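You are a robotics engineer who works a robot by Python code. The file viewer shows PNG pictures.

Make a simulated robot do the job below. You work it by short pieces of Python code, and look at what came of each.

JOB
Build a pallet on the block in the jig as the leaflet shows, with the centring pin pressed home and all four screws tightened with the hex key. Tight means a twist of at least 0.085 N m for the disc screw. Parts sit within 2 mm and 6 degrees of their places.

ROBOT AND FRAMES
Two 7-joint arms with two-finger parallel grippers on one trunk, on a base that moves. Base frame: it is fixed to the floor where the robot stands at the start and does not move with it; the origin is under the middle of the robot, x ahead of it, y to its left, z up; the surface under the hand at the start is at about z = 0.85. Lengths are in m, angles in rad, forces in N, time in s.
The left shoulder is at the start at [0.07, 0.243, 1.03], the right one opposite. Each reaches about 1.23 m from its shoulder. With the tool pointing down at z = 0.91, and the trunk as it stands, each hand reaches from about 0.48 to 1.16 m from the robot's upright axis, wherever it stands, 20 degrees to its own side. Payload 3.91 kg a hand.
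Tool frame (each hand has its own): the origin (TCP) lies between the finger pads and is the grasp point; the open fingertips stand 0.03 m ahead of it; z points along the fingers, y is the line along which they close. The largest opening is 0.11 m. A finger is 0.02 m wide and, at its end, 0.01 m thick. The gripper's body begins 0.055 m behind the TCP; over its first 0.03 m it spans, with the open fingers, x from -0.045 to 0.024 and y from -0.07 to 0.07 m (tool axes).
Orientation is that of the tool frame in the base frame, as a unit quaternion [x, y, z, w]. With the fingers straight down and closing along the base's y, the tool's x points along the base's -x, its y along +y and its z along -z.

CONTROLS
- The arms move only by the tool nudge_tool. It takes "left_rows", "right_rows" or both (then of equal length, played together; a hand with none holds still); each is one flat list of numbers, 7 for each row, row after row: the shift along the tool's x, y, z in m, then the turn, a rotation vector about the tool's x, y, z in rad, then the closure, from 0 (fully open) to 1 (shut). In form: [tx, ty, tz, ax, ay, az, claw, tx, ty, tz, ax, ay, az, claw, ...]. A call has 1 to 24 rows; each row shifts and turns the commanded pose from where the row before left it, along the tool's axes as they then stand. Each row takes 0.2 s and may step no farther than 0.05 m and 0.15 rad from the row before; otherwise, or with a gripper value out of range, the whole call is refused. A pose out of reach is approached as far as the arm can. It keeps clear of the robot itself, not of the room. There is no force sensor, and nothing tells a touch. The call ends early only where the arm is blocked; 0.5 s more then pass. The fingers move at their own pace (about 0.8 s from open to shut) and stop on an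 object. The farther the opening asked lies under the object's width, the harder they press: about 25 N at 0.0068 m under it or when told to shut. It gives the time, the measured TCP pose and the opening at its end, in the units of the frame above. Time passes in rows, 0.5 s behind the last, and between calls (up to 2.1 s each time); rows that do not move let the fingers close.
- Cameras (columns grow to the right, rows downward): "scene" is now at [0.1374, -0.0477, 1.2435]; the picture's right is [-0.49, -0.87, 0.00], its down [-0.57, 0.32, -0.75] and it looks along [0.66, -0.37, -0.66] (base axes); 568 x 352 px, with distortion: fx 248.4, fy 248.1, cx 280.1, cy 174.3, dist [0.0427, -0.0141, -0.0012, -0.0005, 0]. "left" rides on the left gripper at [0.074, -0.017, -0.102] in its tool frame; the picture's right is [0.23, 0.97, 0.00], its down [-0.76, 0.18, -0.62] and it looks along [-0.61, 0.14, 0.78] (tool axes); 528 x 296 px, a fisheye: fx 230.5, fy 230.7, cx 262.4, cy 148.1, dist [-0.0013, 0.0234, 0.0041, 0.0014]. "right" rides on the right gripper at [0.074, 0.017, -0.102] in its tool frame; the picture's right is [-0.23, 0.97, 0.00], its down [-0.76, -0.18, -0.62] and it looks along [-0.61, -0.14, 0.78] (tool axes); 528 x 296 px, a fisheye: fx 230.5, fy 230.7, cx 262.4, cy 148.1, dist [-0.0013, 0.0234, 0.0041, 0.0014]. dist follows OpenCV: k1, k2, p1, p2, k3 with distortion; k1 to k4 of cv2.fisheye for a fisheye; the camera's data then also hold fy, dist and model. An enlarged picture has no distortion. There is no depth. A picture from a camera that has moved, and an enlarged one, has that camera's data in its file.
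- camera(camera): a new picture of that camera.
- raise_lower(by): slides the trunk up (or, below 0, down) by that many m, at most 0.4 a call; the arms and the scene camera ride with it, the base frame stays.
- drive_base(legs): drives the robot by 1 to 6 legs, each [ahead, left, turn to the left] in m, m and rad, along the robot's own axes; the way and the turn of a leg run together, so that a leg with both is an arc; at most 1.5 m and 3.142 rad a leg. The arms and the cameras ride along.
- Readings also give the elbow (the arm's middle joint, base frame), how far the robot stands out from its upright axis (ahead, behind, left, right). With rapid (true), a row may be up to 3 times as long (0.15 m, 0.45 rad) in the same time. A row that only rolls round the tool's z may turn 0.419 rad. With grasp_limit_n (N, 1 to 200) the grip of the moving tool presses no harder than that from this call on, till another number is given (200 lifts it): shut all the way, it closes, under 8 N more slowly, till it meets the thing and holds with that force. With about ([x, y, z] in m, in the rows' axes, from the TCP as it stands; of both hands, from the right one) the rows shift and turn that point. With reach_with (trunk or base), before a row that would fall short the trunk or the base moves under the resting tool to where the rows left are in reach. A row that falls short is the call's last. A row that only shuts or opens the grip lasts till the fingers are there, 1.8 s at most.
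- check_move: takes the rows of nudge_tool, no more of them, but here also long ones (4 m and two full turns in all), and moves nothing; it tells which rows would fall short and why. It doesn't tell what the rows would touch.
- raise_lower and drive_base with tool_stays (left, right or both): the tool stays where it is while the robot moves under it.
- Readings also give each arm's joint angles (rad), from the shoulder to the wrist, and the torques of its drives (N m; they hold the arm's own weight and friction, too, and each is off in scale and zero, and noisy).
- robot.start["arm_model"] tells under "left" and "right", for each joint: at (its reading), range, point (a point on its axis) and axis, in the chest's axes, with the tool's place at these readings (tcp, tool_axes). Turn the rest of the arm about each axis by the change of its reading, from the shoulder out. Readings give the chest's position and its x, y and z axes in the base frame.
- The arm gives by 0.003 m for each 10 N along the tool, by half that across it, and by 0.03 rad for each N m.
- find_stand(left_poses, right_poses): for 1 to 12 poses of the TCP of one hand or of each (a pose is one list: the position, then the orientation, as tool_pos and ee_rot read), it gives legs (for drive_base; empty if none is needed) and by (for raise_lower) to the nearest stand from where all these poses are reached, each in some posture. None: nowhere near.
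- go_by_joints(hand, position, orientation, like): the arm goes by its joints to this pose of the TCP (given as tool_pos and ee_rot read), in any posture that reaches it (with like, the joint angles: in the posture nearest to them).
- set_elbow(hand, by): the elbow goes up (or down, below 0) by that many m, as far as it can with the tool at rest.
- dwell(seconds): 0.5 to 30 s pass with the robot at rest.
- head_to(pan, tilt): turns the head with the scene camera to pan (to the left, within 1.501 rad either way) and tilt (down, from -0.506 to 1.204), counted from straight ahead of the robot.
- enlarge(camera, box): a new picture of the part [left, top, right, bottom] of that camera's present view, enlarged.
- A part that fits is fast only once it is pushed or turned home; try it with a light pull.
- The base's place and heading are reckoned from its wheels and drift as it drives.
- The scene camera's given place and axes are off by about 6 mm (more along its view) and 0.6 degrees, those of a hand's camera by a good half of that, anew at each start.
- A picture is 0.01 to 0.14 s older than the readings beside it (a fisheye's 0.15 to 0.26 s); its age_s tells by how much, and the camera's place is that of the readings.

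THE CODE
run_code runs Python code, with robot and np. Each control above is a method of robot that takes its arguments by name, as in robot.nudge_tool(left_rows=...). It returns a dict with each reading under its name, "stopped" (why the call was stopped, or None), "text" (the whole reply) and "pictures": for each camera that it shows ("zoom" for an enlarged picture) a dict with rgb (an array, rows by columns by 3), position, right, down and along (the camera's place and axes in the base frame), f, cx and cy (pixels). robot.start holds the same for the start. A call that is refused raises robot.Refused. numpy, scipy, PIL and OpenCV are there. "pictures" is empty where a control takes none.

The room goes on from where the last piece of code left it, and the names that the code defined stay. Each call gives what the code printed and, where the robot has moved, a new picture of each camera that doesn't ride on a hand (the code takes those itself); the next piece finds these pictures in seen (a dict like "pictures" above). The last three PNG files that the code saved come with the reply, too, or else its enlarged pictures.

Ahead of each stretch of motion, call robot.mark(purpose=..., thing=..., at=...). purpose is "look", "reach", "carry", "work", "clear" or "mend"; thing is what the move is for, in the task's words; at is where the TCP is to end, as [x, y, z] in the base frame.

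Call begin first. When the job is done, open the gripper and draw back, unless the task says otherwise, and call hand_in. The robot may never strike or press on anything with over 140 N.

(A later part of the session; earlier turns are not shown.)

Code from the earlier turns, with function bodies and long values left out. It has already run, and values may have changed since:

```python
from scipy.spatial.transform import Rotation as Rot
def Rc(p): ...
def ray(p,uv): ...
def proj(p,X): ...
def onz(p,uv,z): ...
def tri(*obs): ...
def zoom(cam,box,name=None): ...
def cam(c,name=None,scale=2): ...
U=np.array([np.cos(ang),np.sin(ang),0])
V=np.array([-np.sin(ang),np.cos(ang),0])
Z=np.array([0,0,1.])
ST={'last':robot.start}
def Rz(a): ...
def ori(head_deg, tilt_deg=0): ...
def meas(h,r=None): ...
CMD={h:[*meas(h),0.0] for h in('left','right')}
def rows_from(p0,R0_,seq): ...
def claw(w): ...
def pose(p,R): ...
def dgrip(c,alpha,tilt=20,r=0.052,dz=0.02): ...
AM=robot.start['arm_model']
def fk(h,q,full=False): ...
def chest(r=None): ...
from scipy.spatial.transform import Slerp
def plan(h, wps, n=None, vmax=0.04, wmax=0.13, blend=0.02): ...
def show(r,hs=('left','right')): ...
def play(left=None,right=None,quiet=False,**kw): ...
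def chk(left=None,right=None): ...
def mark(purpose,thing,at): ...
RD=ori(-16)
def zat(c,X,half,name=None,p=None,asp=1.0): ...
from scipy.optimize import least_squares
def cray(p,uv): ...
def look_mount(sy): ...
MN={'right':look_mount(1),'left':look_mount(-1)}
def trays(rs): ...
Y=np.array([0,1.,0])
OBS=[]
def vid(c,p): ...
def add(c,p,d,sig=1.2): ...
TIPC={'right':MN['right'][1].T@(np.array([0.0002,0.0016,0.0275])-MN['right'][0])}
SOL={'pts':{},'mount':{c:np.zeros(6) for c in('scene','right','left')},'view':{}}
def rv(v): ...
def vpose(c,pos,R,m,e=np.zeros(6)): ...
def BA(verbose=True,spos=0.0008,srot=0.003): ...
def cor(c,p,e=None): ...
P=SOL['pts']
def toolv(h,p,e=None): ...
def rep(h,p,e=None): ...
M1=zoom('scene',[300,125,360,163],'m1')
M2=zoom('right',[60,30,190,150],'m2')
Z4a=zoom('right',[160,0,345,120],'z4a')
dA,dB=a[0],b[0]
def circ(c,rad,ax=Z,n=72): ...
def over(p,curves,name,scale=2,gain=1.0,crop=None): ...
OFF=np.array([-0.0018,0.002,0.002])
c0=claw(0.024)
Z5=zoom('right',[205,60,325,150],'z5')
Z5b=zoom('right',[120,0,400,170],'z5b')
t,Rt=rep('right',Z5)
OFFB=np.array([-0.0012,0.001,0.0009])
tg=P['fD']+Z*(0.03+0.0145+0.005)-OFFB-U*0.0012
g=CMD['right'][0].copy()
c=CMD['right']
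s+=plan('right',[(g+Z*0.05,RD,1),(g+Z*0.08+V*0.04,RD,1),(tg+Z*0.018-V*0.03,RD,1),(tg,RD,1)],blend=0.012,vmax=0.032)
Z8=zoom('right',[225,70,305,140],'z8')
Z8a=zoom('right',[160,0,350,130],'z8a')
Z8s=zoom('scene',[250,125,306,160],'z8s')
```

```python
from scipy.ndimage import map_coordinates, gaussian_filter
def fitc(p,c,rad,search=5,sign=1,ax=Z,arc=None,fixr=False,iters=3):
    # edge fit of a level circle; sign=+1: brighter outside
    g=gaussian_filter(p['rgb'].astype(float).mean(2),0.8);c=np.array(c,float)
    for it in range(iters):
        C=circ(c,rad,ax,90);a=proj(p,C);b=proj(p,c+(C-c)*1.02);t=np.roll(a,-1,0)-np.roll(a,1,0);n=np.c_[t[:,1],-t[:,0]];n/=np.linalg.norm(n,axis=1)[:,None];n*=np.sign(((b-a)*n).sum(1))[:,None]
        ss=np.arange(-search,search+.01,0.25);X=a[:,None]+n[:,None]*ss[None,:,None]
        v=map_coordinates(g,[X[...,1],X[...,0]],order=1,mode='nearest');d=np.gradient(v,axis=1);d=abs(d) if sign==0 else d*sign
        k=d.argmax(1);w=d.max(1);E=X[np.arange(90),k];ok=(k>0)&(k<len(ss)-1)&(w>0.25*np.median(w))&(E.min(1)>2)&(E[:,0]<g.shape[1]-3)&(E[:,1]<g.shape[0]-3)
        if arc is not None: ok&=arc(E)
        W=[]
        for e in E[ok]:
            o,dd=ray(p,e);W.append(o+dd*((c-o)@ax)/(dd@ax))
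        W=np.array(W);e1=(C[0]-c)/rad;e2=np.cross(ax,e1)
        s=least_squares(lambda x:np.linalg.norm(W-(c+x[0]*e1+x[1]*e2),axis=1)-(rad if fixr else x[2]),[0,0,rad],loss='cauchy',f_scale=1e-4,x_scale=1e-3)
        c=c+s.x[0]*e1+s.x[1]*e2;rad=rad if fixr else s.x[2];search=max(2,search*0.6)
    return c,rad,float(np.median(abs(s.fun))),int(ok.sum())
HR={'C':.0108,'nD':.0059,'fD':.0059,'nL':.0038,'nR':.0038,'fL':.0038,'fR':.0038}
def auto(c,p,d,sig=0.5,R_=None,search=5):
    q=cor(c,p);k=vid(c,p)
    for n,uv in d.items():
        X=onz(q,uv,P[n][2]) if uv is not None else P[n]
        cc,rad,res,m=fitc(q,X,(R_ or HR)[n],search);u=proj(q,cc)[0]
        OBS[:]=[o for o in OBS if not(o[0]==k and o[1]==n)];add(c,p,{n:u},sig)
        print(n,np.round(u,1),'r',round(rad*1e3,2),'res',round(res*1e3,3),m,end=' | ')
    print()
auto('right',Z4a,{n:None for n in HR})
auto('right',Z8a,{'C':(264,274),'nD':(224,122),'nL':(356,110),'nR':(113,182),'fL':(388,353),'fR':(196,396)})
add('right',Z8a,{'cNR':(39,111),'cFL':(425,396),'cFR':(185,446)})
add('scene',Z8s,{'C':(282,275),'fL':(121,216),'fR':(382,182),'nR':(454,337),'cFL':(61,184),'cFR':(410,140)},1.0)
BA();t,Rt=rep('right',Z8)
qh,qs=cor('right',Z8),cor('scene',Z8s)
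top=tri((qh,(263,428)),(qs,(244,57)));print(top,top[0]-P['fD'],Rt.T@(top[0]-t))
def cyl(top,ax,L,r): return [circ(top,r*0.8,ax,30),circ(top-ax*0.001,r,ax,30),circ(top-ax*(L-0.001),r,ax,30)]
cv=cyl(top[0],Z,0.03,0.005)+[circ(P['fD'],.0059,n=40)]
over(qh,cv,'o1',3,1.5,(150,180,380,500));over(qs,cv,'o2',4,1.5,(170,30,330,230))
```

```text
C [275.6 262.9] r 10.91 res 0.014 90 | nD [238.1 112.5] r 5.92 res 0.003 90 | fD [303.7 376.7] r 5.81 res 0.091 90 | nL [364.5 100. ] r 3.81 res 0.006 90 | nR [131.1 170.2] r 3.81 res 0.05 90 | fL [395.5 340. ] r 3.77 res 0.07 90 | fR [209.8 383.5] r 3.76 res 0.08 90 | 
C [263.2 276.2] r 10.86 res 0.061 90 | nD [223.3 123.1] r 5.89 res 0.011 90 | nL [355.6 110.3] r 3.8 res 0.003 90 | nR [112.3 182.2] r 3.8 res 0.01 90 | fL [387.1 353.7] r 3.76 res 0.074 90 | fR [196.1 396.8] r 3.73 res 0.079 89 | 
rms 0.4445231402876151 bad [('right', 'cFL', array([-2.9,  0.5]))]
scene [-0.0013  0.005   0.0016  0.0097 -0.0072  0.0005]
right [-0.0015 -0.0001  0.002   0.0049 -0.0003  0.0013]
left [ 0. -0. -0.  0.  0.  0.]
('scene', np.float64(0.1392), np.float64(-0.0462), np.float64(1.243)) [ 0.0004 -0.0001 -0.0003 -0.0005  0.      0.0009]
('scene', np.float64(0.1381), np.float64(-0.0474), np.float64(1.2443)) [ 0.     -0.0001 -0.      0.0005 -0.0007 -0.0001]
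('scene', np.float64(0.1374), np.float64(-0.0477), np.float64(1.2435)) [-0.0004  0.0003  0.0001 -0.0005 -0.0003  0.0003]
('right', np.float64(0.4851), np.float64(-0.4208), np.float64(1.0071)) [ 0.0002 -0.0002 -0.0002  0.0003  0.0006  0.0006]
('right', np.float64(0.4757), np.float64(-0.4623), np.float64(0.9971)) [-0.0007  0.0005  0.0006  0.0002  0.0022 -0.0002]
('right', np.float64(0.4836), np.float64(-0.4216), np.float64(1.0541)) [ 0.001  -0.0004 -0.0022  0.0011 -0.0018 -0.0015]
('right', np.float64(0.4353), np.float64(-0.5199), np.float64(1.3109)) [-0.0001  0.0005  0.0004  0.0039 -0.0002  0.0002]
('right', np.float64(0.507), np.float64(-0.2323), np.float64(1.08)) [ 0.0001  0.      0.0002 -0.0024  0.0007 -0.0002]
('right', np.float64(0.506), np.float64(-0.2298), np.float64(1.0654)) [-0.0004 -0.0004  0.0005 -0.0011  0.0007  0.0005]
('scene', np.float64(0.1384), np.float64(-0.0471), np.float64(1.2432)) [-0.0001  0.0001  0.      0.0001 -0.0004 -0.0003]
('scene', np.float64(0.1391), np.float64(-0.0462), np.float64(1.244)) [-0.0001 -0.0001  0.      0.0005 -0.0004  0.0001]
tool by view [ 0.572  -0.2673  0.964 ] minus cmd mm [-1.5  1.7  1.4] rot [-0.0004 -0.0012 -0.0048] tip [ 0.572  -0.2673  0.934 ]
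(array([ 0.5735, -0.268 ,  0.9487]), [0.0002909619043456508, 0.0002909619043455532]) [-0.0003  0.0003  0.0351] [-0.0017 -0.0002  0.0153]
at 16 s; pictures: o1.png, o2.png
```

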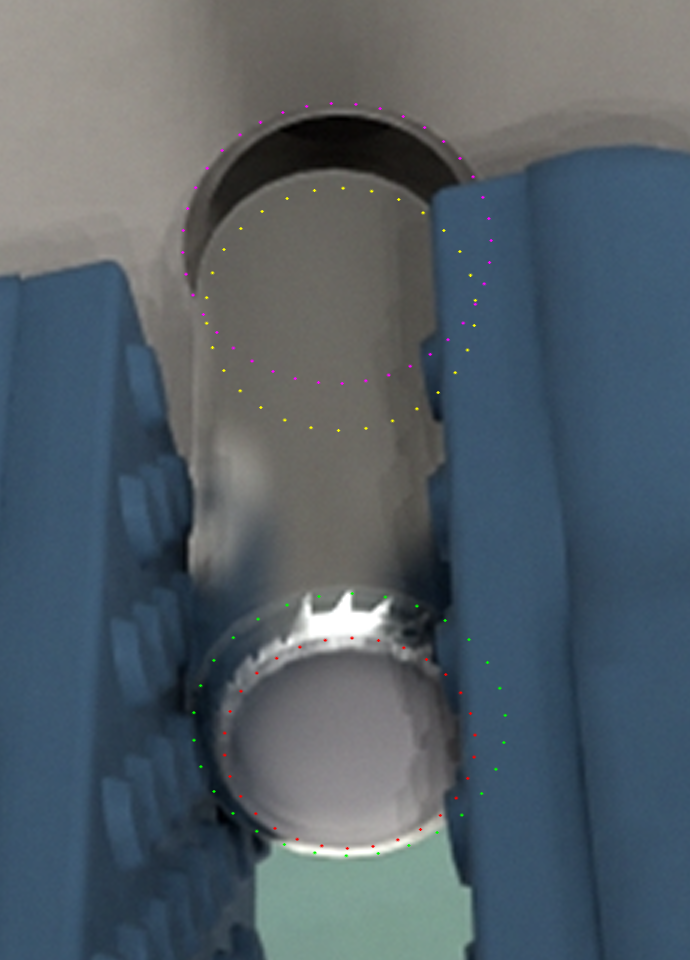

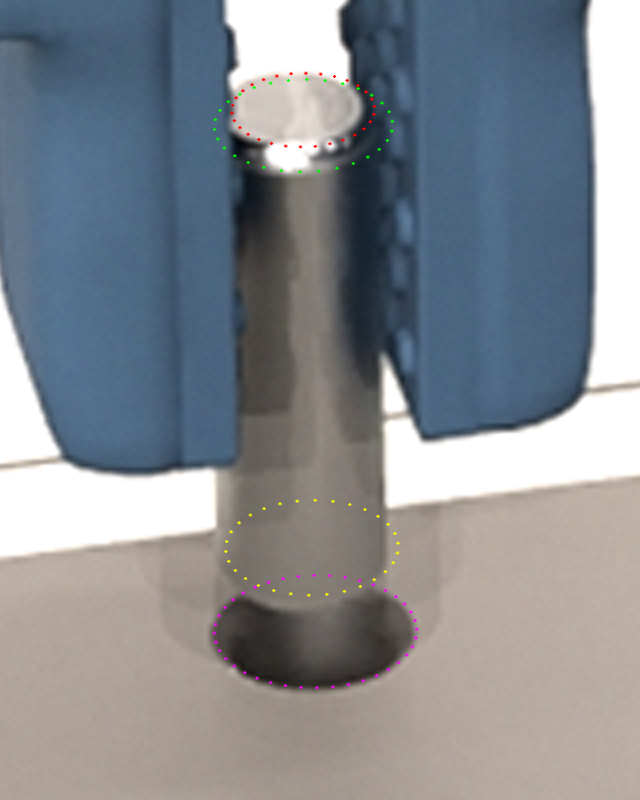

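```python
g=CMD['right'][0]+U*0.0005-V*0.0002
mark('work','second dowel',g-Z*0.017)
r=play(right=[(g-Z*d,RD,1) for d in(0.002,0.005,0.008,0.012)])
Z9=zoom('right',[225,70,305,140],'z9');Z9s=zoom('scene',[250,125,306,160],'z9s')
```

```text
right pos [ 0.5739 -0.2681  0.957 ] err mm [0.  1.2 6.5] rot err [ 0.0014 -0.0042 -0.0037] w 0.0087 
   q [-0.468, 2.34, 0.524, 2.269, 2.063, -1.094, 1.244] tau [23.36, 20.59, 10.74, -2.82, 0.83, 0.41, 0.17]
t 17.1 stopped None chest [0.0088, -0.0012, 1.0294]
at 17 s; pictures: scene, z9.png, z9s.png
```

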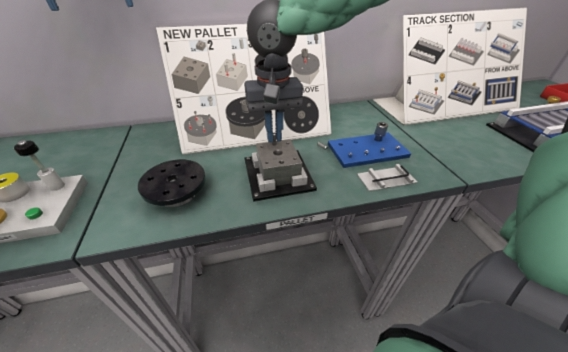

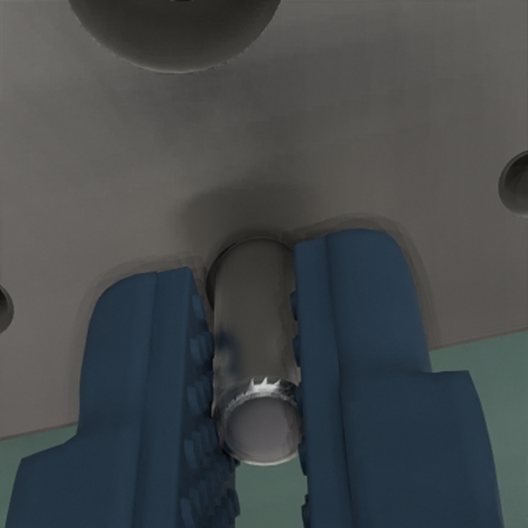

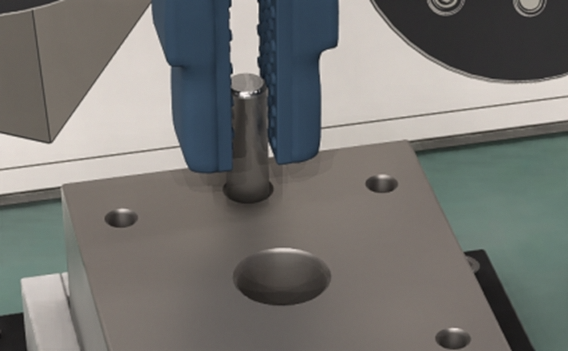

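```python
g=CMD['right'][0].copy()
r=play(right=[(g-Z*d,RD,1) for d in(0.001,0.003,0.005,0.007)],grasp_limit_n=200)
Z9=zoom('right',[225,70,305,140],'z9');Z9s=zoom('scene',[250,125,306,160],'z9s')
```

```text
right pos [ 0.5733 -0.2698  0.9455] err mm [-0.6 -0.5  2. ] rot err [ 0.0017 -0.0023 -0.0037] w 0.0087 
   q [-0.48, 2.344, 0.515, 2.274, 2.046, -1.077, 1.251] tau [29.46, 18.98, 12.66, -5.17, 0.54, -0.26, 0.13]
t 18.3 stopped None chest [0.0095, -0.0013, 1.0291]
at 18 s; pictures: scene, z9.png, z9s.png
```

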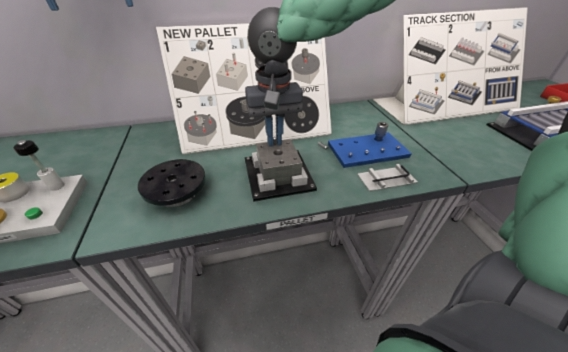

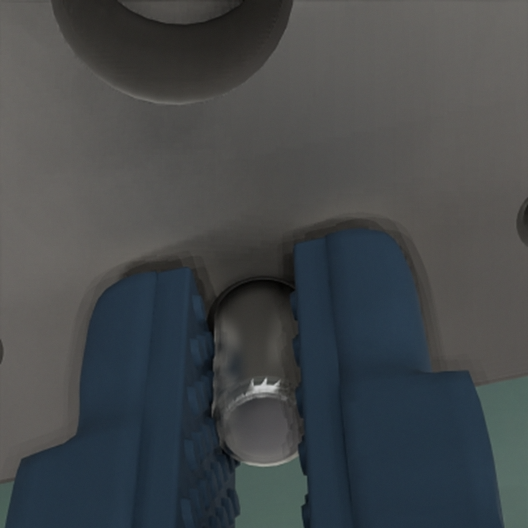

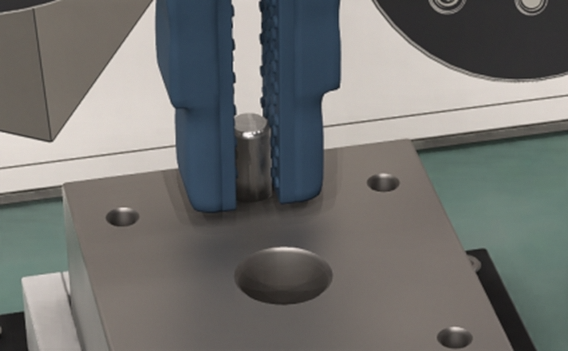

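```python
g=CMD['right'][0].copy()
mark('clear','second dowel',g+Z*0.024)
c1=claw(0.02)
r=play(right=[(g,RD,c1),(g+Z*0.008,RD,c1),(g+Z*0.024,RD,c1)])
Z10=zoom('right',[225,70,305,140],'z9');Z10a=zoom('right',[160,0,350,130],'z8a');Z10s=zoom('scene',[250,125,306,160],'z9s')
```

```text
right pos [ 0.5733 -0.268   0.9687] err mm [-0.6  1.3  1.2] rot err [ 0.0037 -0.0025 -0.0037] w 0.0201 
   q [-0.449, 2.339, 0.531, 2.264, 2.087, -1.115, 1.232] tau [30.14, 19.0, 13.28, -8.45, 0.29, 0.07, 0.18]
t 19.6 stopped None chest [0.0088, -0.0013, 1.0291]
at 20 s; pictures: scene, z9.png, z8a.png, z9s.png
```

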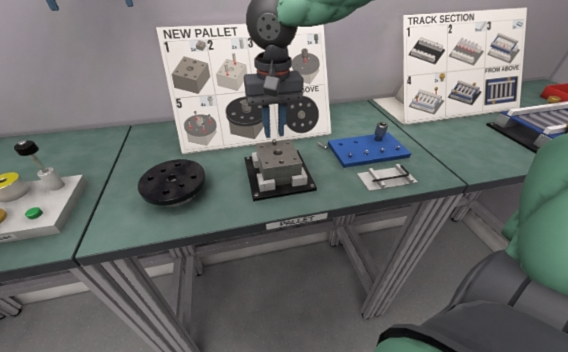

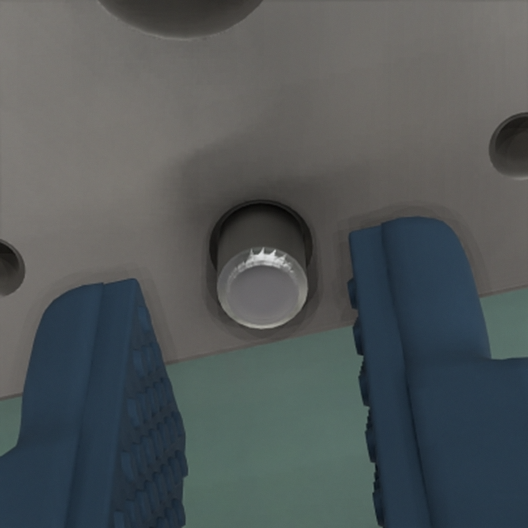

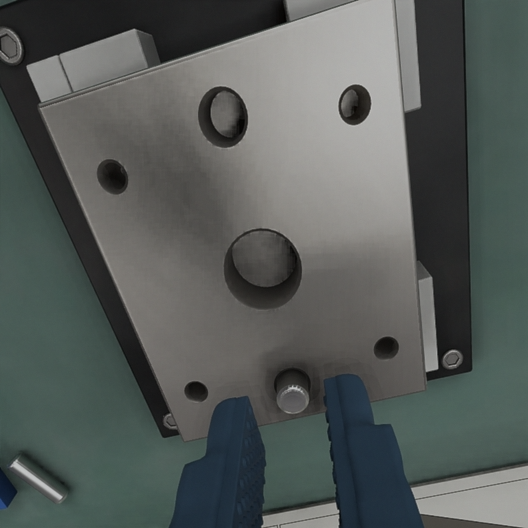

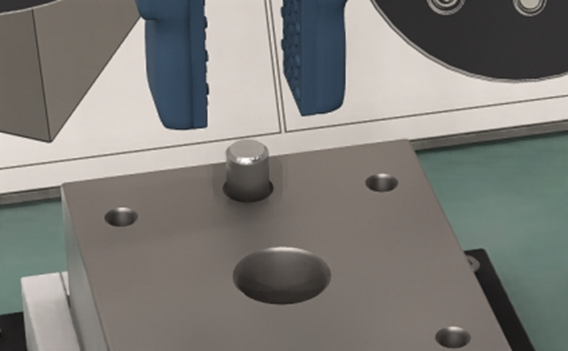

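```python
auto('right',Z10a,{'C':(263,269),'nD':(223,117),'nL':(355,105),'nR':(113,176),'fL':(386,348),'fR':(196,391)})
add('scene',Z10s,{'C':(282,275),'fL':(121,216),'fR':(382,182),'nR':(454,337),'cFL':(61,184),'cFR':(410,140)},1.0)
BA(False);t,Rt=rep('right',Z10)
qh,qs=cor('right',Z10),cor('scene',Z10s)
top=tri((qh,(262,291)),(qs,(247,148.5)));print(top,top[0]-P['fD'])
q=cor('right',Z10a)
for dz in(0.016,0.018,0.02,0.022):
    c,rad,res,m=fitc(q,P['nD']-Z*dz,0.0052,3,sign=-1);print(dz,np.round((c-P['nD'])*1e3,2),rad,res)
for dz in(0.016,0.018,0.02,0.022):
    yy=proj(q,P['C'])[0][1]
    c,rad,res,m=fitc(q,P['C']-Z*dz,0.0101,4,sign=-1,arc=lambda E:E[:,1]>yy-12);print(dz,np.round((c-P['C'])*1e3,2),rad,res)
```

```text
C [262.5 270.7] r 11.15 res 0.057 90 | nD [222.7 117.5] r 6.05 res 0.004 90 | nL [354.3 104.7] r 3.89 res 0.005 90 | nR [112.1 176.6] r 3.91 res 0.006 90 | fL [385.8 348.1] r 3.86 res 0.073 90 | fR [195.9 391.6] r 3.83 res 0.082 89 | 
tool by view [ 0.5726 -0.2676  0.9664] minus cmd mm [-1.3  1.7 -1.1] rot [ 0.0014 -0.0055 -0.005 ] tip [ 0.5727 -0.2676  0.9364]
(array([ 0.5739, -0.2681,  0.9246]), [9.63694707127203e-06, 9.636947071408185e-06]) [0.0002 0.0001 0.0106]
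0.016 [ -0.01   0.24 -16.  ] 0.0050021722649116335 4.4941530411495706e-05
0.018 [ -0.03   0.03 -18.  ] 0.005035654576456559 4.499330167368398e-05
0.02 [ -0.04  -0.13 -20.  ] 0.005119429440238334 5.233501408373649e-05
0.022 [ -0.06  -0.34 -22.  ] 0.005161924608502374 5.04531577162127e-05
0.016 [ -0.67   0.44 -16.  ] 0.00992326226398785 5.671212322188972e-06
0.018 [ -0.28   0.13 -18.  ] 0.01002792478586968 3.263933348054103e-06
0.02 [  0.14  -0.18 -20.  ] 0.01012004771466925 3.291211027846297e-05
0.022 [  0.49  -0.46 -22.  ] 0.010262993905059232 3.6276914324347154e-06
at 20 s; pictures: none, as the robot has not moved
```

```python
def dirv(h,t): h,t=np.radians([h,t]);return np.array([np.cos(h)*np.sin(t),np.sin(h)*np.sin(t),-np.cos(t)])
def frame(x,z): z=z/np.linalg.norm(z);x=x-z*(x@z);x=x/np.linalg.norm(x);return np.array([x,np.cross(z,x),z]).T
def ik(h,p,R,q0,w=0.02):
    c,A=chest();lo,hi=np.array(AM[h]['range']).T;q0=np.clip(q0,lo+1e-3,hi-1e-3)
    def f(q):
        Pp,Q=fk(h,q);return np.r_[(c+A@Pp-p)*10,Rot.from_matrix(A@Q@R.T).as_rotvec()*2,w*(q-q0)]
    s=least_squares(f,q0,bounds=(lo,hi));return s.x,np.linalg.norm(s.fun[:6])
def ikpath(h,seq,q=None):
    q=np.array(ST['last'][h+'_joint angles']) if q is None else q;worst=0
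    for p,R,c in seq: q,e=ik(h,p,R,q);worst=max(worst,e)
    return np.round(q,2),round(worst,3)
adir=(dB-dA);adir[2]=0;adir/=np.linalg.norm(adir);hd=np.degrees(np.arctan2(adir[1],adir[0]))
RP=ori(hd);gp=np.r_[((dA+dB)/2+adir*0.010)[:2],0.8805]
Hc=np.array([0.58,-0.155,0.95])
for hr,hl,tr in[(60,-90,47),(75,-105,45),(90,-90,45),(90,-90,60),(120,-60,45),(120,-60,60),(75,-105,70),(60,-120,60)]:
    zR=dirv(hr,tr);tl=np.degrees(np.arctan(-np.cos(np.radians(tr))/(np.sin(np.radians(tr))*np.cos(np.radians(hr-hl)))));zL=dirv(hl,tl)
    RR=frame(-zL,zR);RL=frame(zR,zL)
    sR=plan('right',[(gp,RP,1),(gp+Z*0.1,RP,1),(Hc+zL*0.01-zR*0.026,RR,1)]);sL=plan('left',[(Hc-zL*0.032,RL,0)])
    print(hr,hl,tr,round(tl),ikpath('right',sR[::2]+sR[-1:]),ikpath('left',sL[::2]+sL[-1:]))
```

```text
60 -90 47 47 (array([-0.36,  2.37,  0.26,  2.42,  2.61, -0.11,  2.09]), np.float64(0.0)) (array([ 1.28,  0.48, -1.1 ,  2.14,  1.51, -1.16, -0.36]), np.float64(0.0))
75 -105 45 45 (array([-0.42,  2.31,  0.34,  2.34,  2.81, -0.36,  2.06]), np.float64(0.0)) (array([ 1.22,  0.42, -1.02,  2.04,  1.68, -1.32, -0.3 ]), np.float64(0.0))
90 -90 45 45 (array([-0.52,  2.28,  0.43,  2.25,  2.86, -0.59,  1.82]), np.float64(0.0)) (array([ 1.28,  0.47, -1.09,  2.13,  1.51, -1.21,  0.02]), np.float64(0.0))
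90 -90 60 30 (array([-0.75,  2.04,  0.66,  2.24,  2.86, -0.6 ,  1.76]), np.float64(0.0)) (array([ 1.39,  0.39, -1.15,  2.07,  1.55, -1.44,  0.07]), np.float64(0.0))
120 -60 45 45 (array([-0.71,  2.31,  0.61,  2.07,  2.86, -1.01,  1.47]), np.float64(0.0)) (array([ 1.42,  0.47, -1.25,  2.26,  1.11, -1.26,  0.74]), np.float64(0.0))
120 -60 60 30 (array([-1.03,  2.13,  0.95,  2.03,  2.86, -1.11,  1.53]), np.float64(0.0)) (array([ 1.49,  0.39, -1.25,  2.16,  1.33, -1.45,  0.7 ]), np.float64(0.0))
75 -105 70 20 (array([-0.84,  1.9 ,  0.71,  2.35,  2.86, -0.3 ,  1.81]), np.float64(0.0)) (array([ 1.42,  0.32, -1.16,  1.98,  1.65, -1.62, -0.18]), np.float64(0.0))
60 -120 60 30 (array([-0.45,  2.16,  0.32,  2.46,  2.86,  0.01,  2.06]), np.float64(0.0)) (array([ 1.32,  0.32, -1.07,  1.94,  1.75, -1.59, -0.49]), np.float64(0.0))
at 20 s; pictures: none, as the robot has not moved
```

```python
for hr,hl,tr in[(90,-90,30),(105,-75,30),(120,-60,30),(120,-60,35),(135,-45,30),(120,-90,35),(150,-75,40),(150,-60,35),(180,-60,45)]:
    zR=dirv(hr,tr);tl=np.degrees(np.arctan(-np.cos(np.radians(tr))/(np.sin(np.radians(tr))*np.cos(np.radians(hr-hl)))));zL=dirv(hl,tl)
    RR=frame(-zL,zR);RL=frame(zR,zL)
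    sR=plan('right',[(gp,RP,1),(gp+Z*0.1,RP,1),(Hc+zL*0.01-zR*0.026,RR,1)]);sL=plan('left',[(Hc-zL*0.032,RL,0)])
    print(hr,hl,tr,round(tl),ikpath('right',sR[::2]+sR[-1:]),ikpath('left',sL[::2]+sL[-1:]),'cam z',round((Hc-zL*0.032+RL@MN['left'][0])[2],3))
    chk(right=[(gp,RP,1),(gp+Z*0.1,RP,1),sR[-1]]);chk(left=[sL[-1]])
```

```text
90 -90 30 60 (array([-0.45,  2.44,  0.4 ,  2.24,  2.7 , -0.63,  2.04]), np.float64(0.0)) (array([ 1.16,  0.53, -1.05,  2.17,  1.48, -0.97, -0.05]), np.float64(0.0)) cam z 0.953
every row is in reach
every row is in reach
105 -75 30 60 (array([-0.52,  2.42,  0.47,  2.18,  2.71, -0.8 ,  1.8 ]), np.float64(0.0)) (array([ 1.25,  0.56, -1.16,  2.27,  1.14, -0.93,  0.39]), np.float64(0.0)) cam z 0.953
every row is in reach
every row is in reach
120 -60 30 60 (array([-0.58,  2.44,  0.53,  2.11,  2.72, -0.95,  1.58]), np.float64(0.0)) (array([ 1.33,  0.53, -1.26,  2.34,  0.83, -1.06,  0.81]), np.float64(0.0)) cam z 0.953
every row is in reach
every row is in reach
120 -60 35 55 (array([-0.61,  2.41,  0.54,  2.1 ,  2.79, -0.96,  1.52]), np.float64(0.0)) (array([ 1.36,  0.51, -1.25,  2.32,  0.93, -1.13,  0.79]), np.float64(0.0)) cam z 0.966
every row is in reach
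every row is in reach
135 -45 30 60 (array([-0.64,  2.47,  0.58,  2.06,  2.71, -1.08,  1.37]), np.float64(0.0)) (array([ 1.43,  0.47, -1.36,  2.38,  0.64, -1.28,  1.16]), np.float64(0.0)) cam z 0.953
every row is in reach
every row is in reach
120 -90 35 59 (array([-0.57,  2.46,  0.47,  2.11,  2.86, -0.94,  1.89]), np.float64(0.0)) (array([ 1.15,  0.51, -1.04,  2.17,  1.48, -1.  ,  0.24]), np.float64(0.0)) cam z 0.963
every row is in reach
every row is in reach
150 -75 40 59 (array([-0.69,  2.54,  0.56,  1.97,  2.86, -1.27,  1.69]), np.float64(0.0)) (array([ 1.21,  0.54, -1.12,  2.27,  1.14, -0.99,  0.84]), np.float64(0.0)) cam z 0.968
every row is in reach
every row is in reach
150 -60 35 59 (array([-0.66,  2.56,  0.54,  1.99,  2.82, -1.22,  1.5 ]), np.float64(0.0)) (array([ 1.3 ,  0.52, -1.22,  2.34,  0.86, -1.11,  1.07]), np.float64(0.0)) cam z 0.963
every row is in reach
every row is in reach
180 -60 45 63 (array([-0.88,  2.57,  0.78,  1.88,  2.67, -1.62,  1.7 ]), np.float64(0.0)) (array([ 1.21,  0.52, -1.17,  2.35,  0.77, -1.09,  1.42]), np.float64(0.0)) cam z 0.967
every row is in reach
every row is in reach
at 20 s; pictures: scene
```

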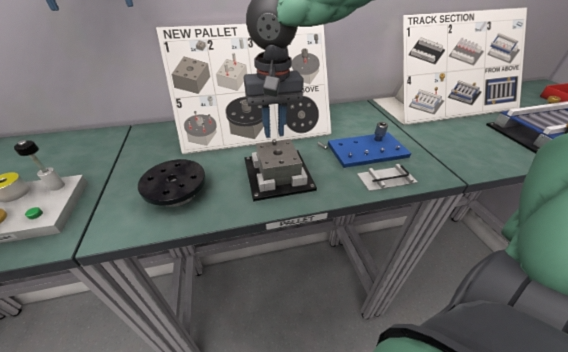

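```python
def settle(s,k=1): return s+[s[-1]]*k
OFF=np.array([-0.0016,0.002,0.0012])
nrm=np.cross(Z,adir)
g=gp-OFF+nrm*0.0005
mark('mend','fallen dowel',g)
c0=claw(0.015)
s=plan('right',[(g+Z*0.085,RP,c0),(g+Z*0.018,RP,c0)],blend=0.02)
r=play(right=settle(s))
Y1=zoom('right',[205,60,325,150],'y1');Y1b=zoom('right',[60,0,330,170],'y1b');Y1s=zoom('scene',[296,118,366,165],'y1s')
```

```text
right pos [ 0.5919 -0.42    0.8989] err mm [-1.5  0.7  1.6] rot err [-0.0023  0.0038 -0.0019] w 0.0158 
   q [-0.45, 2.047, 0.377, 2.185, 1.857, -1.237, 0.595] tau [27.32, 29.64, 16.61, -4.29, 0.33, 0.12, 0.21]
t 21.6 stopped None chest [0.01, -0.0033, 1.0307]
at 22 s; pictures: scene, y1.png, y1b.png, y1s.png
```

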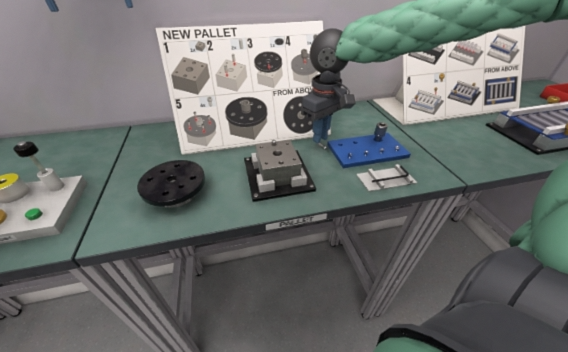

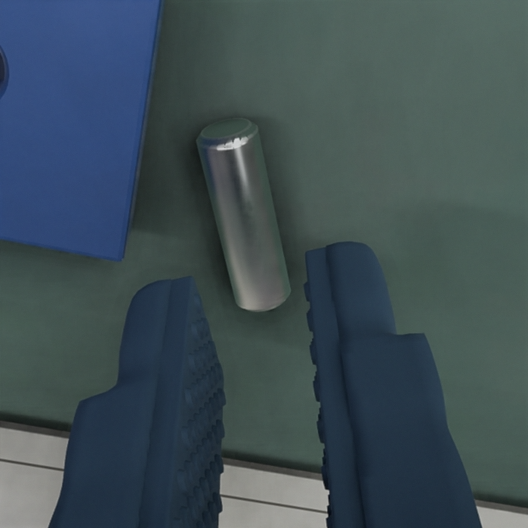

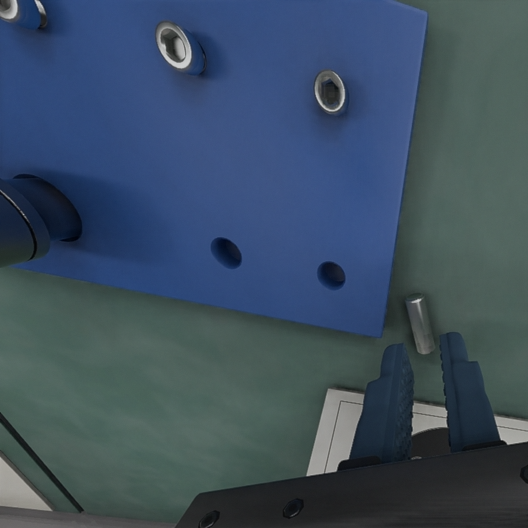

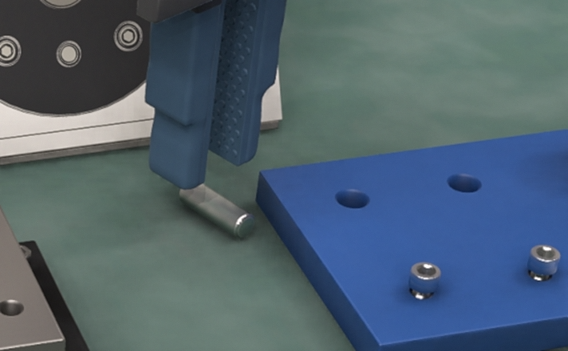

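```python
add('right',Y1,{'tFL':(121,260),'dA':(226,128)})
add('right',Y1b,{'s1':(330,92),'s2':(173,45),'tNL':(427,12),'h1':(331,275),'h2':(226,253)})
add('scene',Y1s,{'dA':(244,226),'tFL':(260,172),'tNL':(379,346),'s1':(426,271),'s2':(546,252),'h1':(352,198),'h2':(464,183)},1.2)
add('scene',M1,{'dA':(249,213),'h1':(381,179)});add('right',Z5b,{'h1':(365,317),'dA':(445,299)});add('right',M2,{'h1':(349,433)})
BA(False);t,Rt=rep('right',Y1)
q=cor('right',Y1);zc=P['dA'][2];print(P['dA'],P['tFL'],P['h1'])
e=onz(q,(263,299),zc)
for n,X in(('A',P['dA']),('B',e),('tray corner',P['tFL']),('tray edge',P['tFL']-U*0.01)):print(n,Rt.T@(X-t))
tb=tri((q,(126,250)),(cor('scene',Y1s),(257,200)));print(tb)
```

```text
tool by view [ 0.5916 -0.4187  0.9004] minus cmd mm [-1.8  2.   3.1] rot [-0.0008  0.0022 -0.0029] tip [ 0.5915 -0.4187  0.8704]
[ 0.5675 -0.4228  0.8536] [ 0.5847 -0.441   0.8619] [ 0.5532 -0.4585  0.8625]
A [ 0.0243 -0.0001  0.0468]
B [-0.0062 -0.0011  0.0467]
tray corner [ 0.0104 -0.0209  0.0385]
tray edge [ 0.0195 -0.0166  0.0385]
(array([ 0.5889, -0.4435,  0.8466]), [0.0015338062934212625, 0.0015338062934212757])
at 22 s; pictures: none, as the robot has not moved
```

```python
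g=CMD['right'][0]+RP@np.array([-0.0007,-0.0003,0.0208])
mark('mend','fallen dowel',g)
r=play(right=[(g+Z*0.013,RP,c0),(g+Z*0.004,RP,c0),(g,RP,c0),(g,RP,c0),(g,RP,1.0)],grasp_limit_n=12)
Y2=zoom('right',[225,70,305,140],'y2')
r=play(right=settle([(g+Z*0.002,RP,1),(g+Z*0.005,RP,1)],3))
Y3=zoom('right',[225,70,305,140],'y3');Y3s=zoom('scene',[300,125,350,158],'y3s')
```

```text
right pos [ 0.5925 -0.4202  0.879 ] err mm [-1.6  0.7  2.5] rot err [-0.0023  0.0038 -0.0019] w 0.0092 
   q [-0.48, 2.047, 0.367, 2.187, 1.831, -1.206, 0.602] tau [25.3, 27.72, 15.59, -2.47, 0.44, 0.18, 0.13]
t 23.4 stopped None chest [0.01, -0.0031, 1.0307]
right pos [ 0.5934 -0.42    0.8836] err mm [-0.7  0.9  2.1] rot err [0.0038 0.0023 0.0001] w 0.0091 
   q [-0.475, 2.049, 0.37, 2.187, 1.838, -1.21, 0.6] tau [28.41, 28.69, 16.28, -4.41, 0.12, 0.13, 0.15]
t 24.7 stopped None chest [0.0101, -0.0031, 1.0307]
at 25 s; pictures: scene, y2.png, y3.png, y3s.png
```

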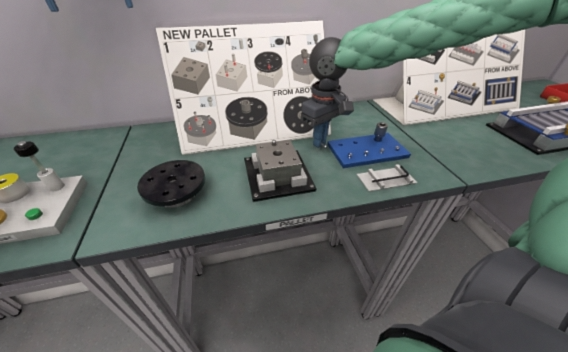

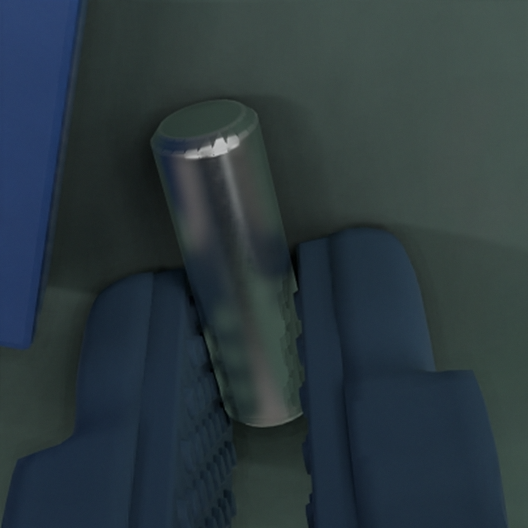

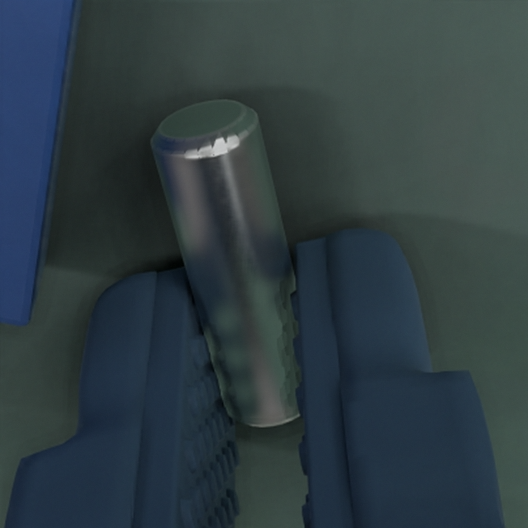

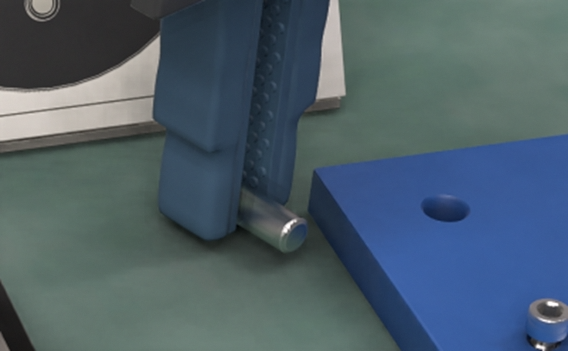

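```python
zR=dirv(105,30);zL=dirv(-75,60);RR=frame(-zL,zR);RL=frame(zR,zL)
pR=Hc+zL*0.009-zR*0.0255;pL=Hc-zL*0.032
g=CMD['right'][0].copy()
mark('mend','fallen dowel',pR)
sR=plan('right',[(g+Z*0.04,RP,1),(g+Z*0.095-U*0.03+V*0.02,Slerp([0,1],Rot.from_matrix([RP,RR]))(0.12).as_matrix(),1),(pR+Z*0.012-V*0.06,Slerp([0,1],Rot.from_matrix([RP,RR]))(0.85).as_matrix(),1),(pR,RR,1)],n=22)
c2=claw(0.024)
sL=plan('left',[(pL-zL*0.08+Z*0.01,Slerp([0,1],Rot.from_matrix([CMD['left'][1],RL]))(0.9).as_matrix(),c2),(pL-zL*0.025,RL,c2)],n=22)
for s in(sR,sL):
    a=np.array(rows_from(*CMD['right' if s is sR else 'left'][:2],s)).reshape(-1,7);print(np.linalg.norm(a[:,:3],axis=1).max(),np.linalg.norm(a[:,3:6],axis=1).max())
chk(left=sL,right=sR)
```

```text
0.026454767911555627 0.08714831686797636
0.02537556918255742 0.08474800185453629
every row is in reach
at 25 s; pictures: scene
```

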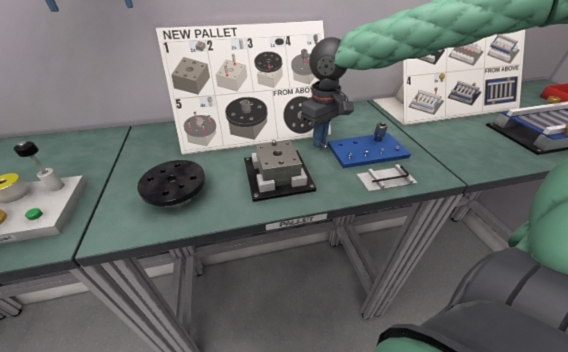

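```python
LfA=zoom('left',[110,65,200,155],'lfa');LfB=zoom('left',[315,100,405,190],'lfb')
r=play(left=settle(sL),right=settle(sR))
HL=cam('left','hl')
```

```text
left pos [ 0.5646 -0.1068  0.9805] err mm [-2.6  0.5  2. ] rot err [0.0044 0.0049 0.001 ] w 0.0239 
   q [1.433, 0.654, -1.307, 2.32, 1.185, -0.806, 0.482] tau [37.28, 0.22, 9.11, 1.0, -0.58, 1.1, -0.49]
right pos [ 0.5854 -0.1747  0.9708] err mm [0.1 0.1 3.2] rot err [0.0059 0.0022 0.0014] w 0.0091 
   q [-0.658, 2.26, 0.71, 2.194, 2.464, -0.902, 2.056] tau [35.01, 18.67, 15.42, -5.27, 0.46, 0.65, 0.13]
t 30.0 stopped None chest [0.0086, -0.0011, 1.0304]
at 30 s; pictures: scene, lfa.png, lfb.png, hl.png
```

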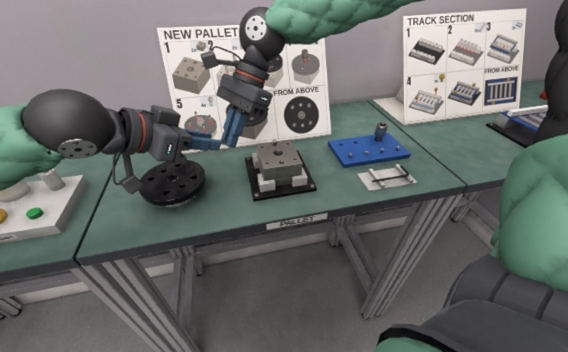

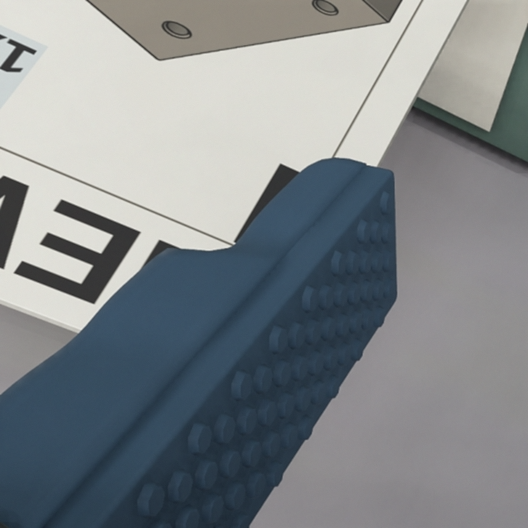

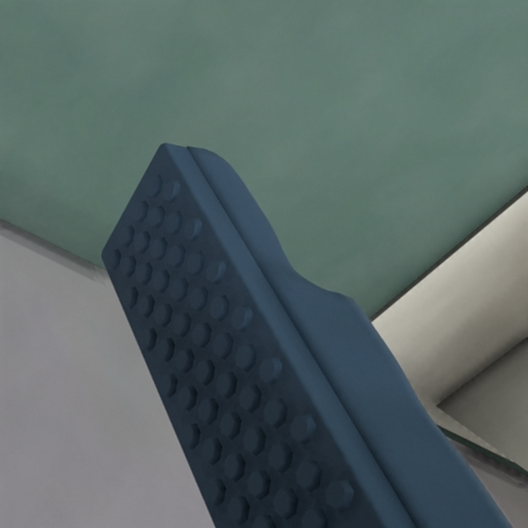

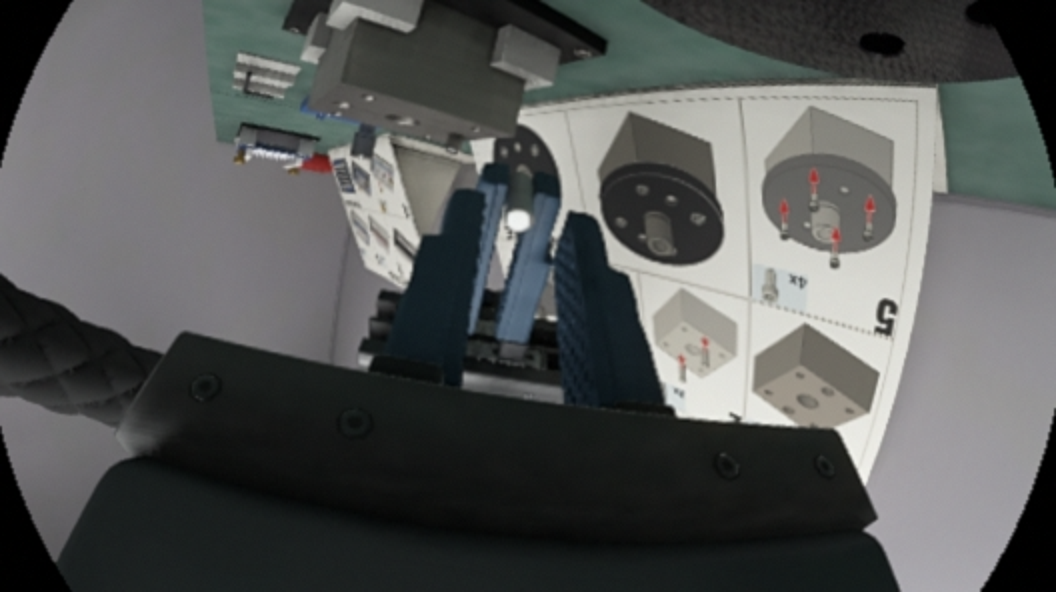

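```python
X1=zoom('left',[215,65,315,150],'x1');X1r=zoom('right',[205,20,325,150],'x1r');X1s=zoom('scene',[180,110,250,160],'x1s')
```

```text
at 30 s; pictures: x1.png, x1r.png, x1s.png
```

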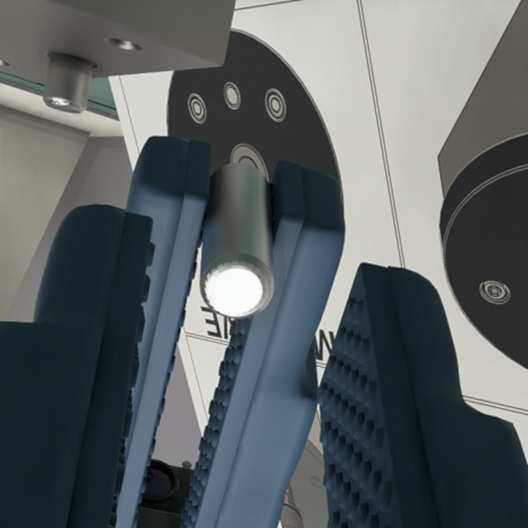

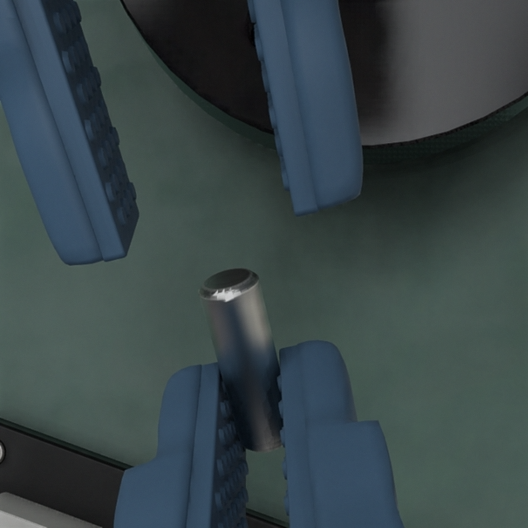

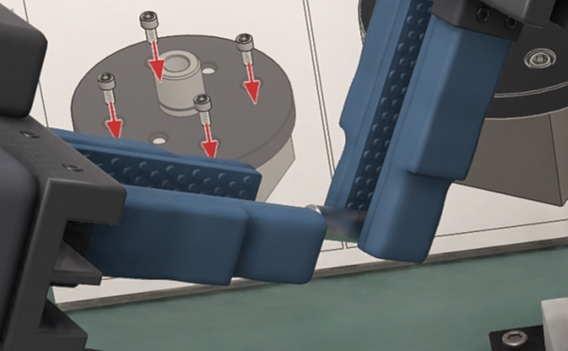

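```python
o,M=MN['left'];w=0.0239
a=trays([(o+Y*w/2,M@cray(X1,(153,217))),(o+Y*0.05495,M@cray(LfA,(395,170)))]);b=trays([(o-Y*w/2,M@cray(X1,(361,264))),(o-Y*0.05495,M@cray(LfB,(163,143)))]);c=trays([(o-Y*w/2,M@cray(X1,(320,402))),(o-Y*0.05495,M@cray(LfB,(101,256)))])
print(a,b,c)
d=M@cray(LfA,(397,299));print(o+d*(a[0][2]-o[2])/d[2]+Y*0.05495)
tc=np.array([(b[0][0]+c[0][0])/2,(a[0][1]+b[0][1])/2,np.mean([a[0][2],b[0][2],c[0][2]])]);print(tc)
TIPC['left']=M.T@(tc-o);BA(False);print(SOL['mount'])
def mount(h): return vpose(h,*MN[h],SOL['mount'][h])
def corner(sx,sy,w): return np.array([0.0095*sx,sy*(w/2+0.0007),0.03])
def relfit(obs,prior,extra0=np.zeros(0)):
    # pose of the right tool in the left tool; obs: (camera hand, picture, uv, owner hand, function of extra giving the point in the owner's tool frame)
    t0,R0_=prior
    def f(x):
        t=t0+x[:3];R=rv(x[3:6])@R0_;res=[x[:3]/0.002,x[3:6]/0.006]
        for h,p,uv,own,fn in obs:
            X=fn(x[6:])
            if own!=h: X=t+R@X if h=='left' else R.T@(X-t)
            o,M=mount(h);Yc=M.T@(X-o);d=cray(p,uv);res.append((Yc[:2]/Yc[2]-d[:2]/d[2])*p['f']/1.5)
        return np.concatenate(res)
    s=least_squares(f,np.r_[np.zeros(6),extra0],x_scale=1e-3,loss='soft_l1');print('res',np.round(s.fun[6:]*1.5,1),'corr',s.x[:6])
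    return t0+s.x[:3],rv(s.x[3:6])@R0_,s.x[6:]
def relprior(pl,pr):
    tl,Rl=toolv('left',pl);tr,Rr=toolv('right',pr);return Rl.T@(tr-tl),Rl.T@Rr
K=lambda v:(lambda e:v)
wr=0.0091
obs=[('left',X1,(210,141),'right',K(corner(-1,-1,wr))),('left',X1,(276,161),'right',K(corner(-1,1,wr))),('left',X1,(204,199),'right',K(corner(1,-1,wr))),('left',X1,(280,218),'right',K(corner(1,1,wr))),
('right',X1r,(125,256),'left',K(corner(-1,-1,w))),('right',X1r,(139,212),'left',K(corner(1,-1,w))),('right',X1r,(297,215),'left',K(corner(-1,1,w))),
('left',X1,(234,291),'right',lambda e:e),('right',X1r,(229,277),'right',lambda e:e)]
t,R,e=relfit(obs,relprior(X1,X1r),np.array([0.024,0,0.025]))
print('dowel end in right',e,'in left',t+R@e,'axis in left',R@[-1,0,0],'right finger edge in left',t+R@[0.01,0,0.025]);print(R)
```

```text
(array([ 0.0132, -0.0026,  0.0231]), [7e-05, 7e-05]) (array([ 0.0131, -0.0009,  0.0227]), [7e-05, 7e-05]) (array([-0.0076, -0.0003,  0.0236]), [0.00059, 0.00059])
[-0.0063 -0.0028  0.0231]
[ 0.0027 -0.0018  0.0231]
{'scene': array([-0.0013,  0.0049,  0.0013,  0.0095, -0.0076,  0.0008]), 'right': array([-0.0016,  0.    ,  0.0021,  0.0054,  0.0007,  0.0019]), 'left': array([ 0.0011, -0.0014,  0.0068,  0.0003,  0.0004,  0.0001])}
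res [ 0.2  4.9  0.1 -0.1  2.8 -0.3 -1.2 -3.3  2.4 -1.   1.3  1.4 -0.5 -0.5  1.4  0.1 -1.8  0.4] corr [-0.0025 -0.001  -0.0001  0.0013 -0.0005  0.0006]
dowel end in right [0.0256 0.0001 0.0253] in left [-0.0025 -0.      0.0393] axis in left [-0.0008 -0.0012  1.    ] right finger edge in left [-0.0028 -0.0002  0.0549]
[[ 0.0008 -0.0065  1.    ]
 [ 0.0012  1.      0.0065]
 [-1.      0.0012  0.0008]]
at 30 s; pictures: none, as the robot has not moved
```

```python
g=CMD['left'][0]+RL@np.array([-0.0026,0,0.0232]);g0=CMD['left'][0].copy()
mark('mend','fallen dowel',g)
c3=claw(0.018)
r=play(left=[(g0+(g-g0)*f,RL,c3) for f in(0.25,0.65,0.92,1,1)]+[(g,RL,1.0)],grasp_limit_n=12)
X2=zoom('left',[225,85,305,155],'x2');X2r=zoom('right',[215,50,315,150],'x2r');X2s=zoom('scene',[195,120,250,160],'x2s')
```

```text
left pos [ 0.572  -0.1263  0.9709] err mm [-0.8  1.7  1.7] rot err [ 0.0058 -0.0018  0.0035] w 0.0093 
   q [1.417, 0.609, -1.319, 2.293, 1.138, -0.812, 0.497] tau [38.33, 1.83, 11.26, 0.59, -0.38, 1.16, -0.14]
t 32.1 stopped None chest [0.0086, -0.0012, 1.0304]
at 32 s; pictures: scene, x2.png, x2r.png, x2s.png
```

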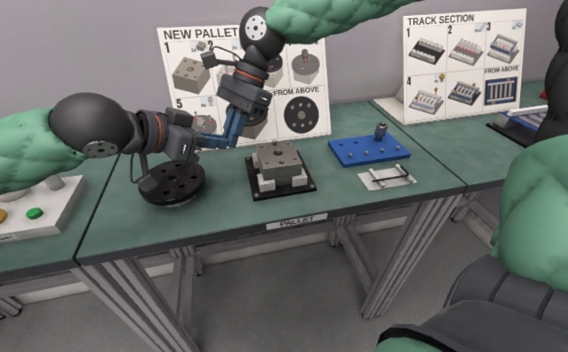

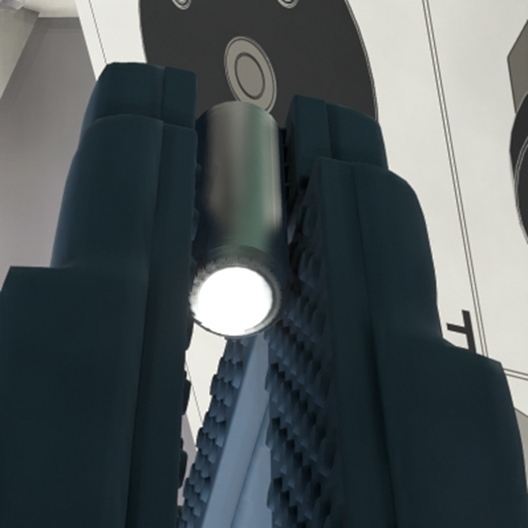

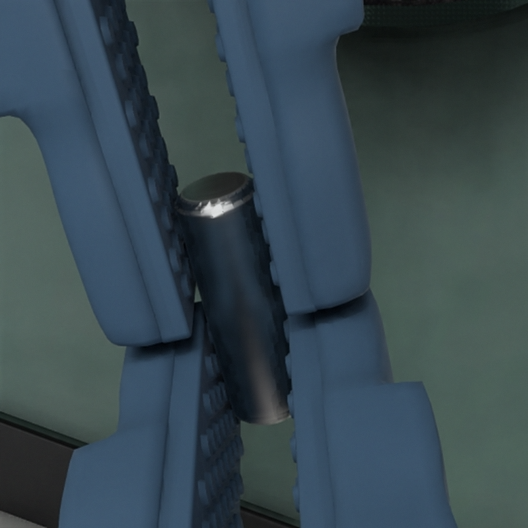

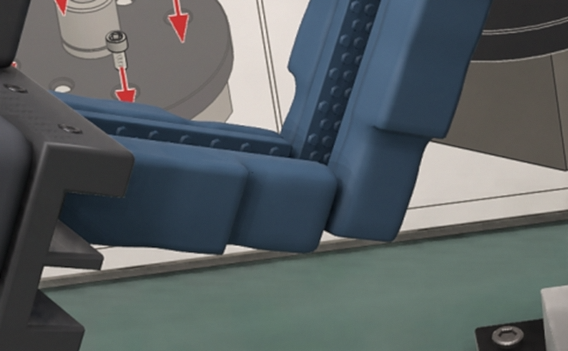

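```python
def uvz(u,v,z): return U*u+V*v+Z*z
def mid(Ra,Rb,f): return Slerp([0,1],Rot.from_matrix([Ra,Rb]))(f).as_matrix()
def hold(h,n,c=None): return [(CMD[h][0],CMD[h][1],CMD[h][2] if c is None else c)]*n
def steps(h,s):
    a=np.array(rows_from(*CMD[h][:2],s)).reshape(-1,7);return round(np.linalg.norm(a[:,:3],axis=1).max(),3),round(np.linalg.norm(a[:,3:6],axis=1).max(),3)
mark('mend','fallen dowel',P['nD']+Z*0.034)
play(right=hold('right',1,claw(0.03)))
RW=ori(-80,-22);RLd=ori(-80)
g=CMD['right'][0]
sR=plan('right',[(g-zR*0.025-V*0.02,RR,claw(0.04)),(uvz(0.58,-0.26,0.99),RW,0)],n=11);sR=settle(sR,5)
OFFL=np.array([-0.001,0.001,0.0018])
tg=P['nD']+Z*(0.046+0.005)-OFFL
sL=hold('left',2)+settle(plan('left',[(tg+Z*0.018+V*0.02,mid(RL,RLd,0.92),1),(tg,RLd,1)],n=13))
print(steps('left',sL),steps('right',sR))
r=play(left=sL,right=sR)
X3=zoom('left',[225,70,305,140],'x3');X3a=zoom('left',[150,20,400,170],'x3a');X3s=zoom('scene',[250,132,310,172],'x3s')
```

```text
right pos [ 0.5852 -0.1743  0.9702] err mm [-0.1  0.5  2.6] rot err [-0.0006  0.0065  0.0043] w 0.03 
   q [-0.66, 2.265, 0.71, 2.192, 2.468, -0.908, 2.056] tau [34.51, 18.25, 15.87, -5.62, 0.4, 0.51, 0.21]
t 32.9 stopped None chest [0.0086, -0.0012, 1.0304]
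(np.float64(0.015), np.float64(0.099)) (np.float64(0.031), np.float64(0.022))
left pos [ 0.505  -0.2479  0.9646] err mm [-0.7  1.8  2.1] rot err [0.0026 0.0031 0.0024] w 0.0092 
   q [1.798, 0.077, -1.51, 1.916, 1.806, -1.567, 0.454] tau [41.63, 3.73, 11.77, -4.93, -0.28, 0.37, -0.1]
right pos [ 0.4857 -0.4065  0.9939] err mm [-0.9  2.4  3.9] rot err [-0.0012  0.      0.0029] w 0.1081 
   q [-0.108, 1.639, 0.415, 2.286, 2.135, -1.538, 2.175] tau [18.0, 37.38, 16.82, -3.74, 0.35, 0.18, 0.09]
t 36.2 stopped None chest [0.0081, -0.0062, 1.0267]
at 36 s; pictures: scene, x3.png, x3a.png, x3s.png
```

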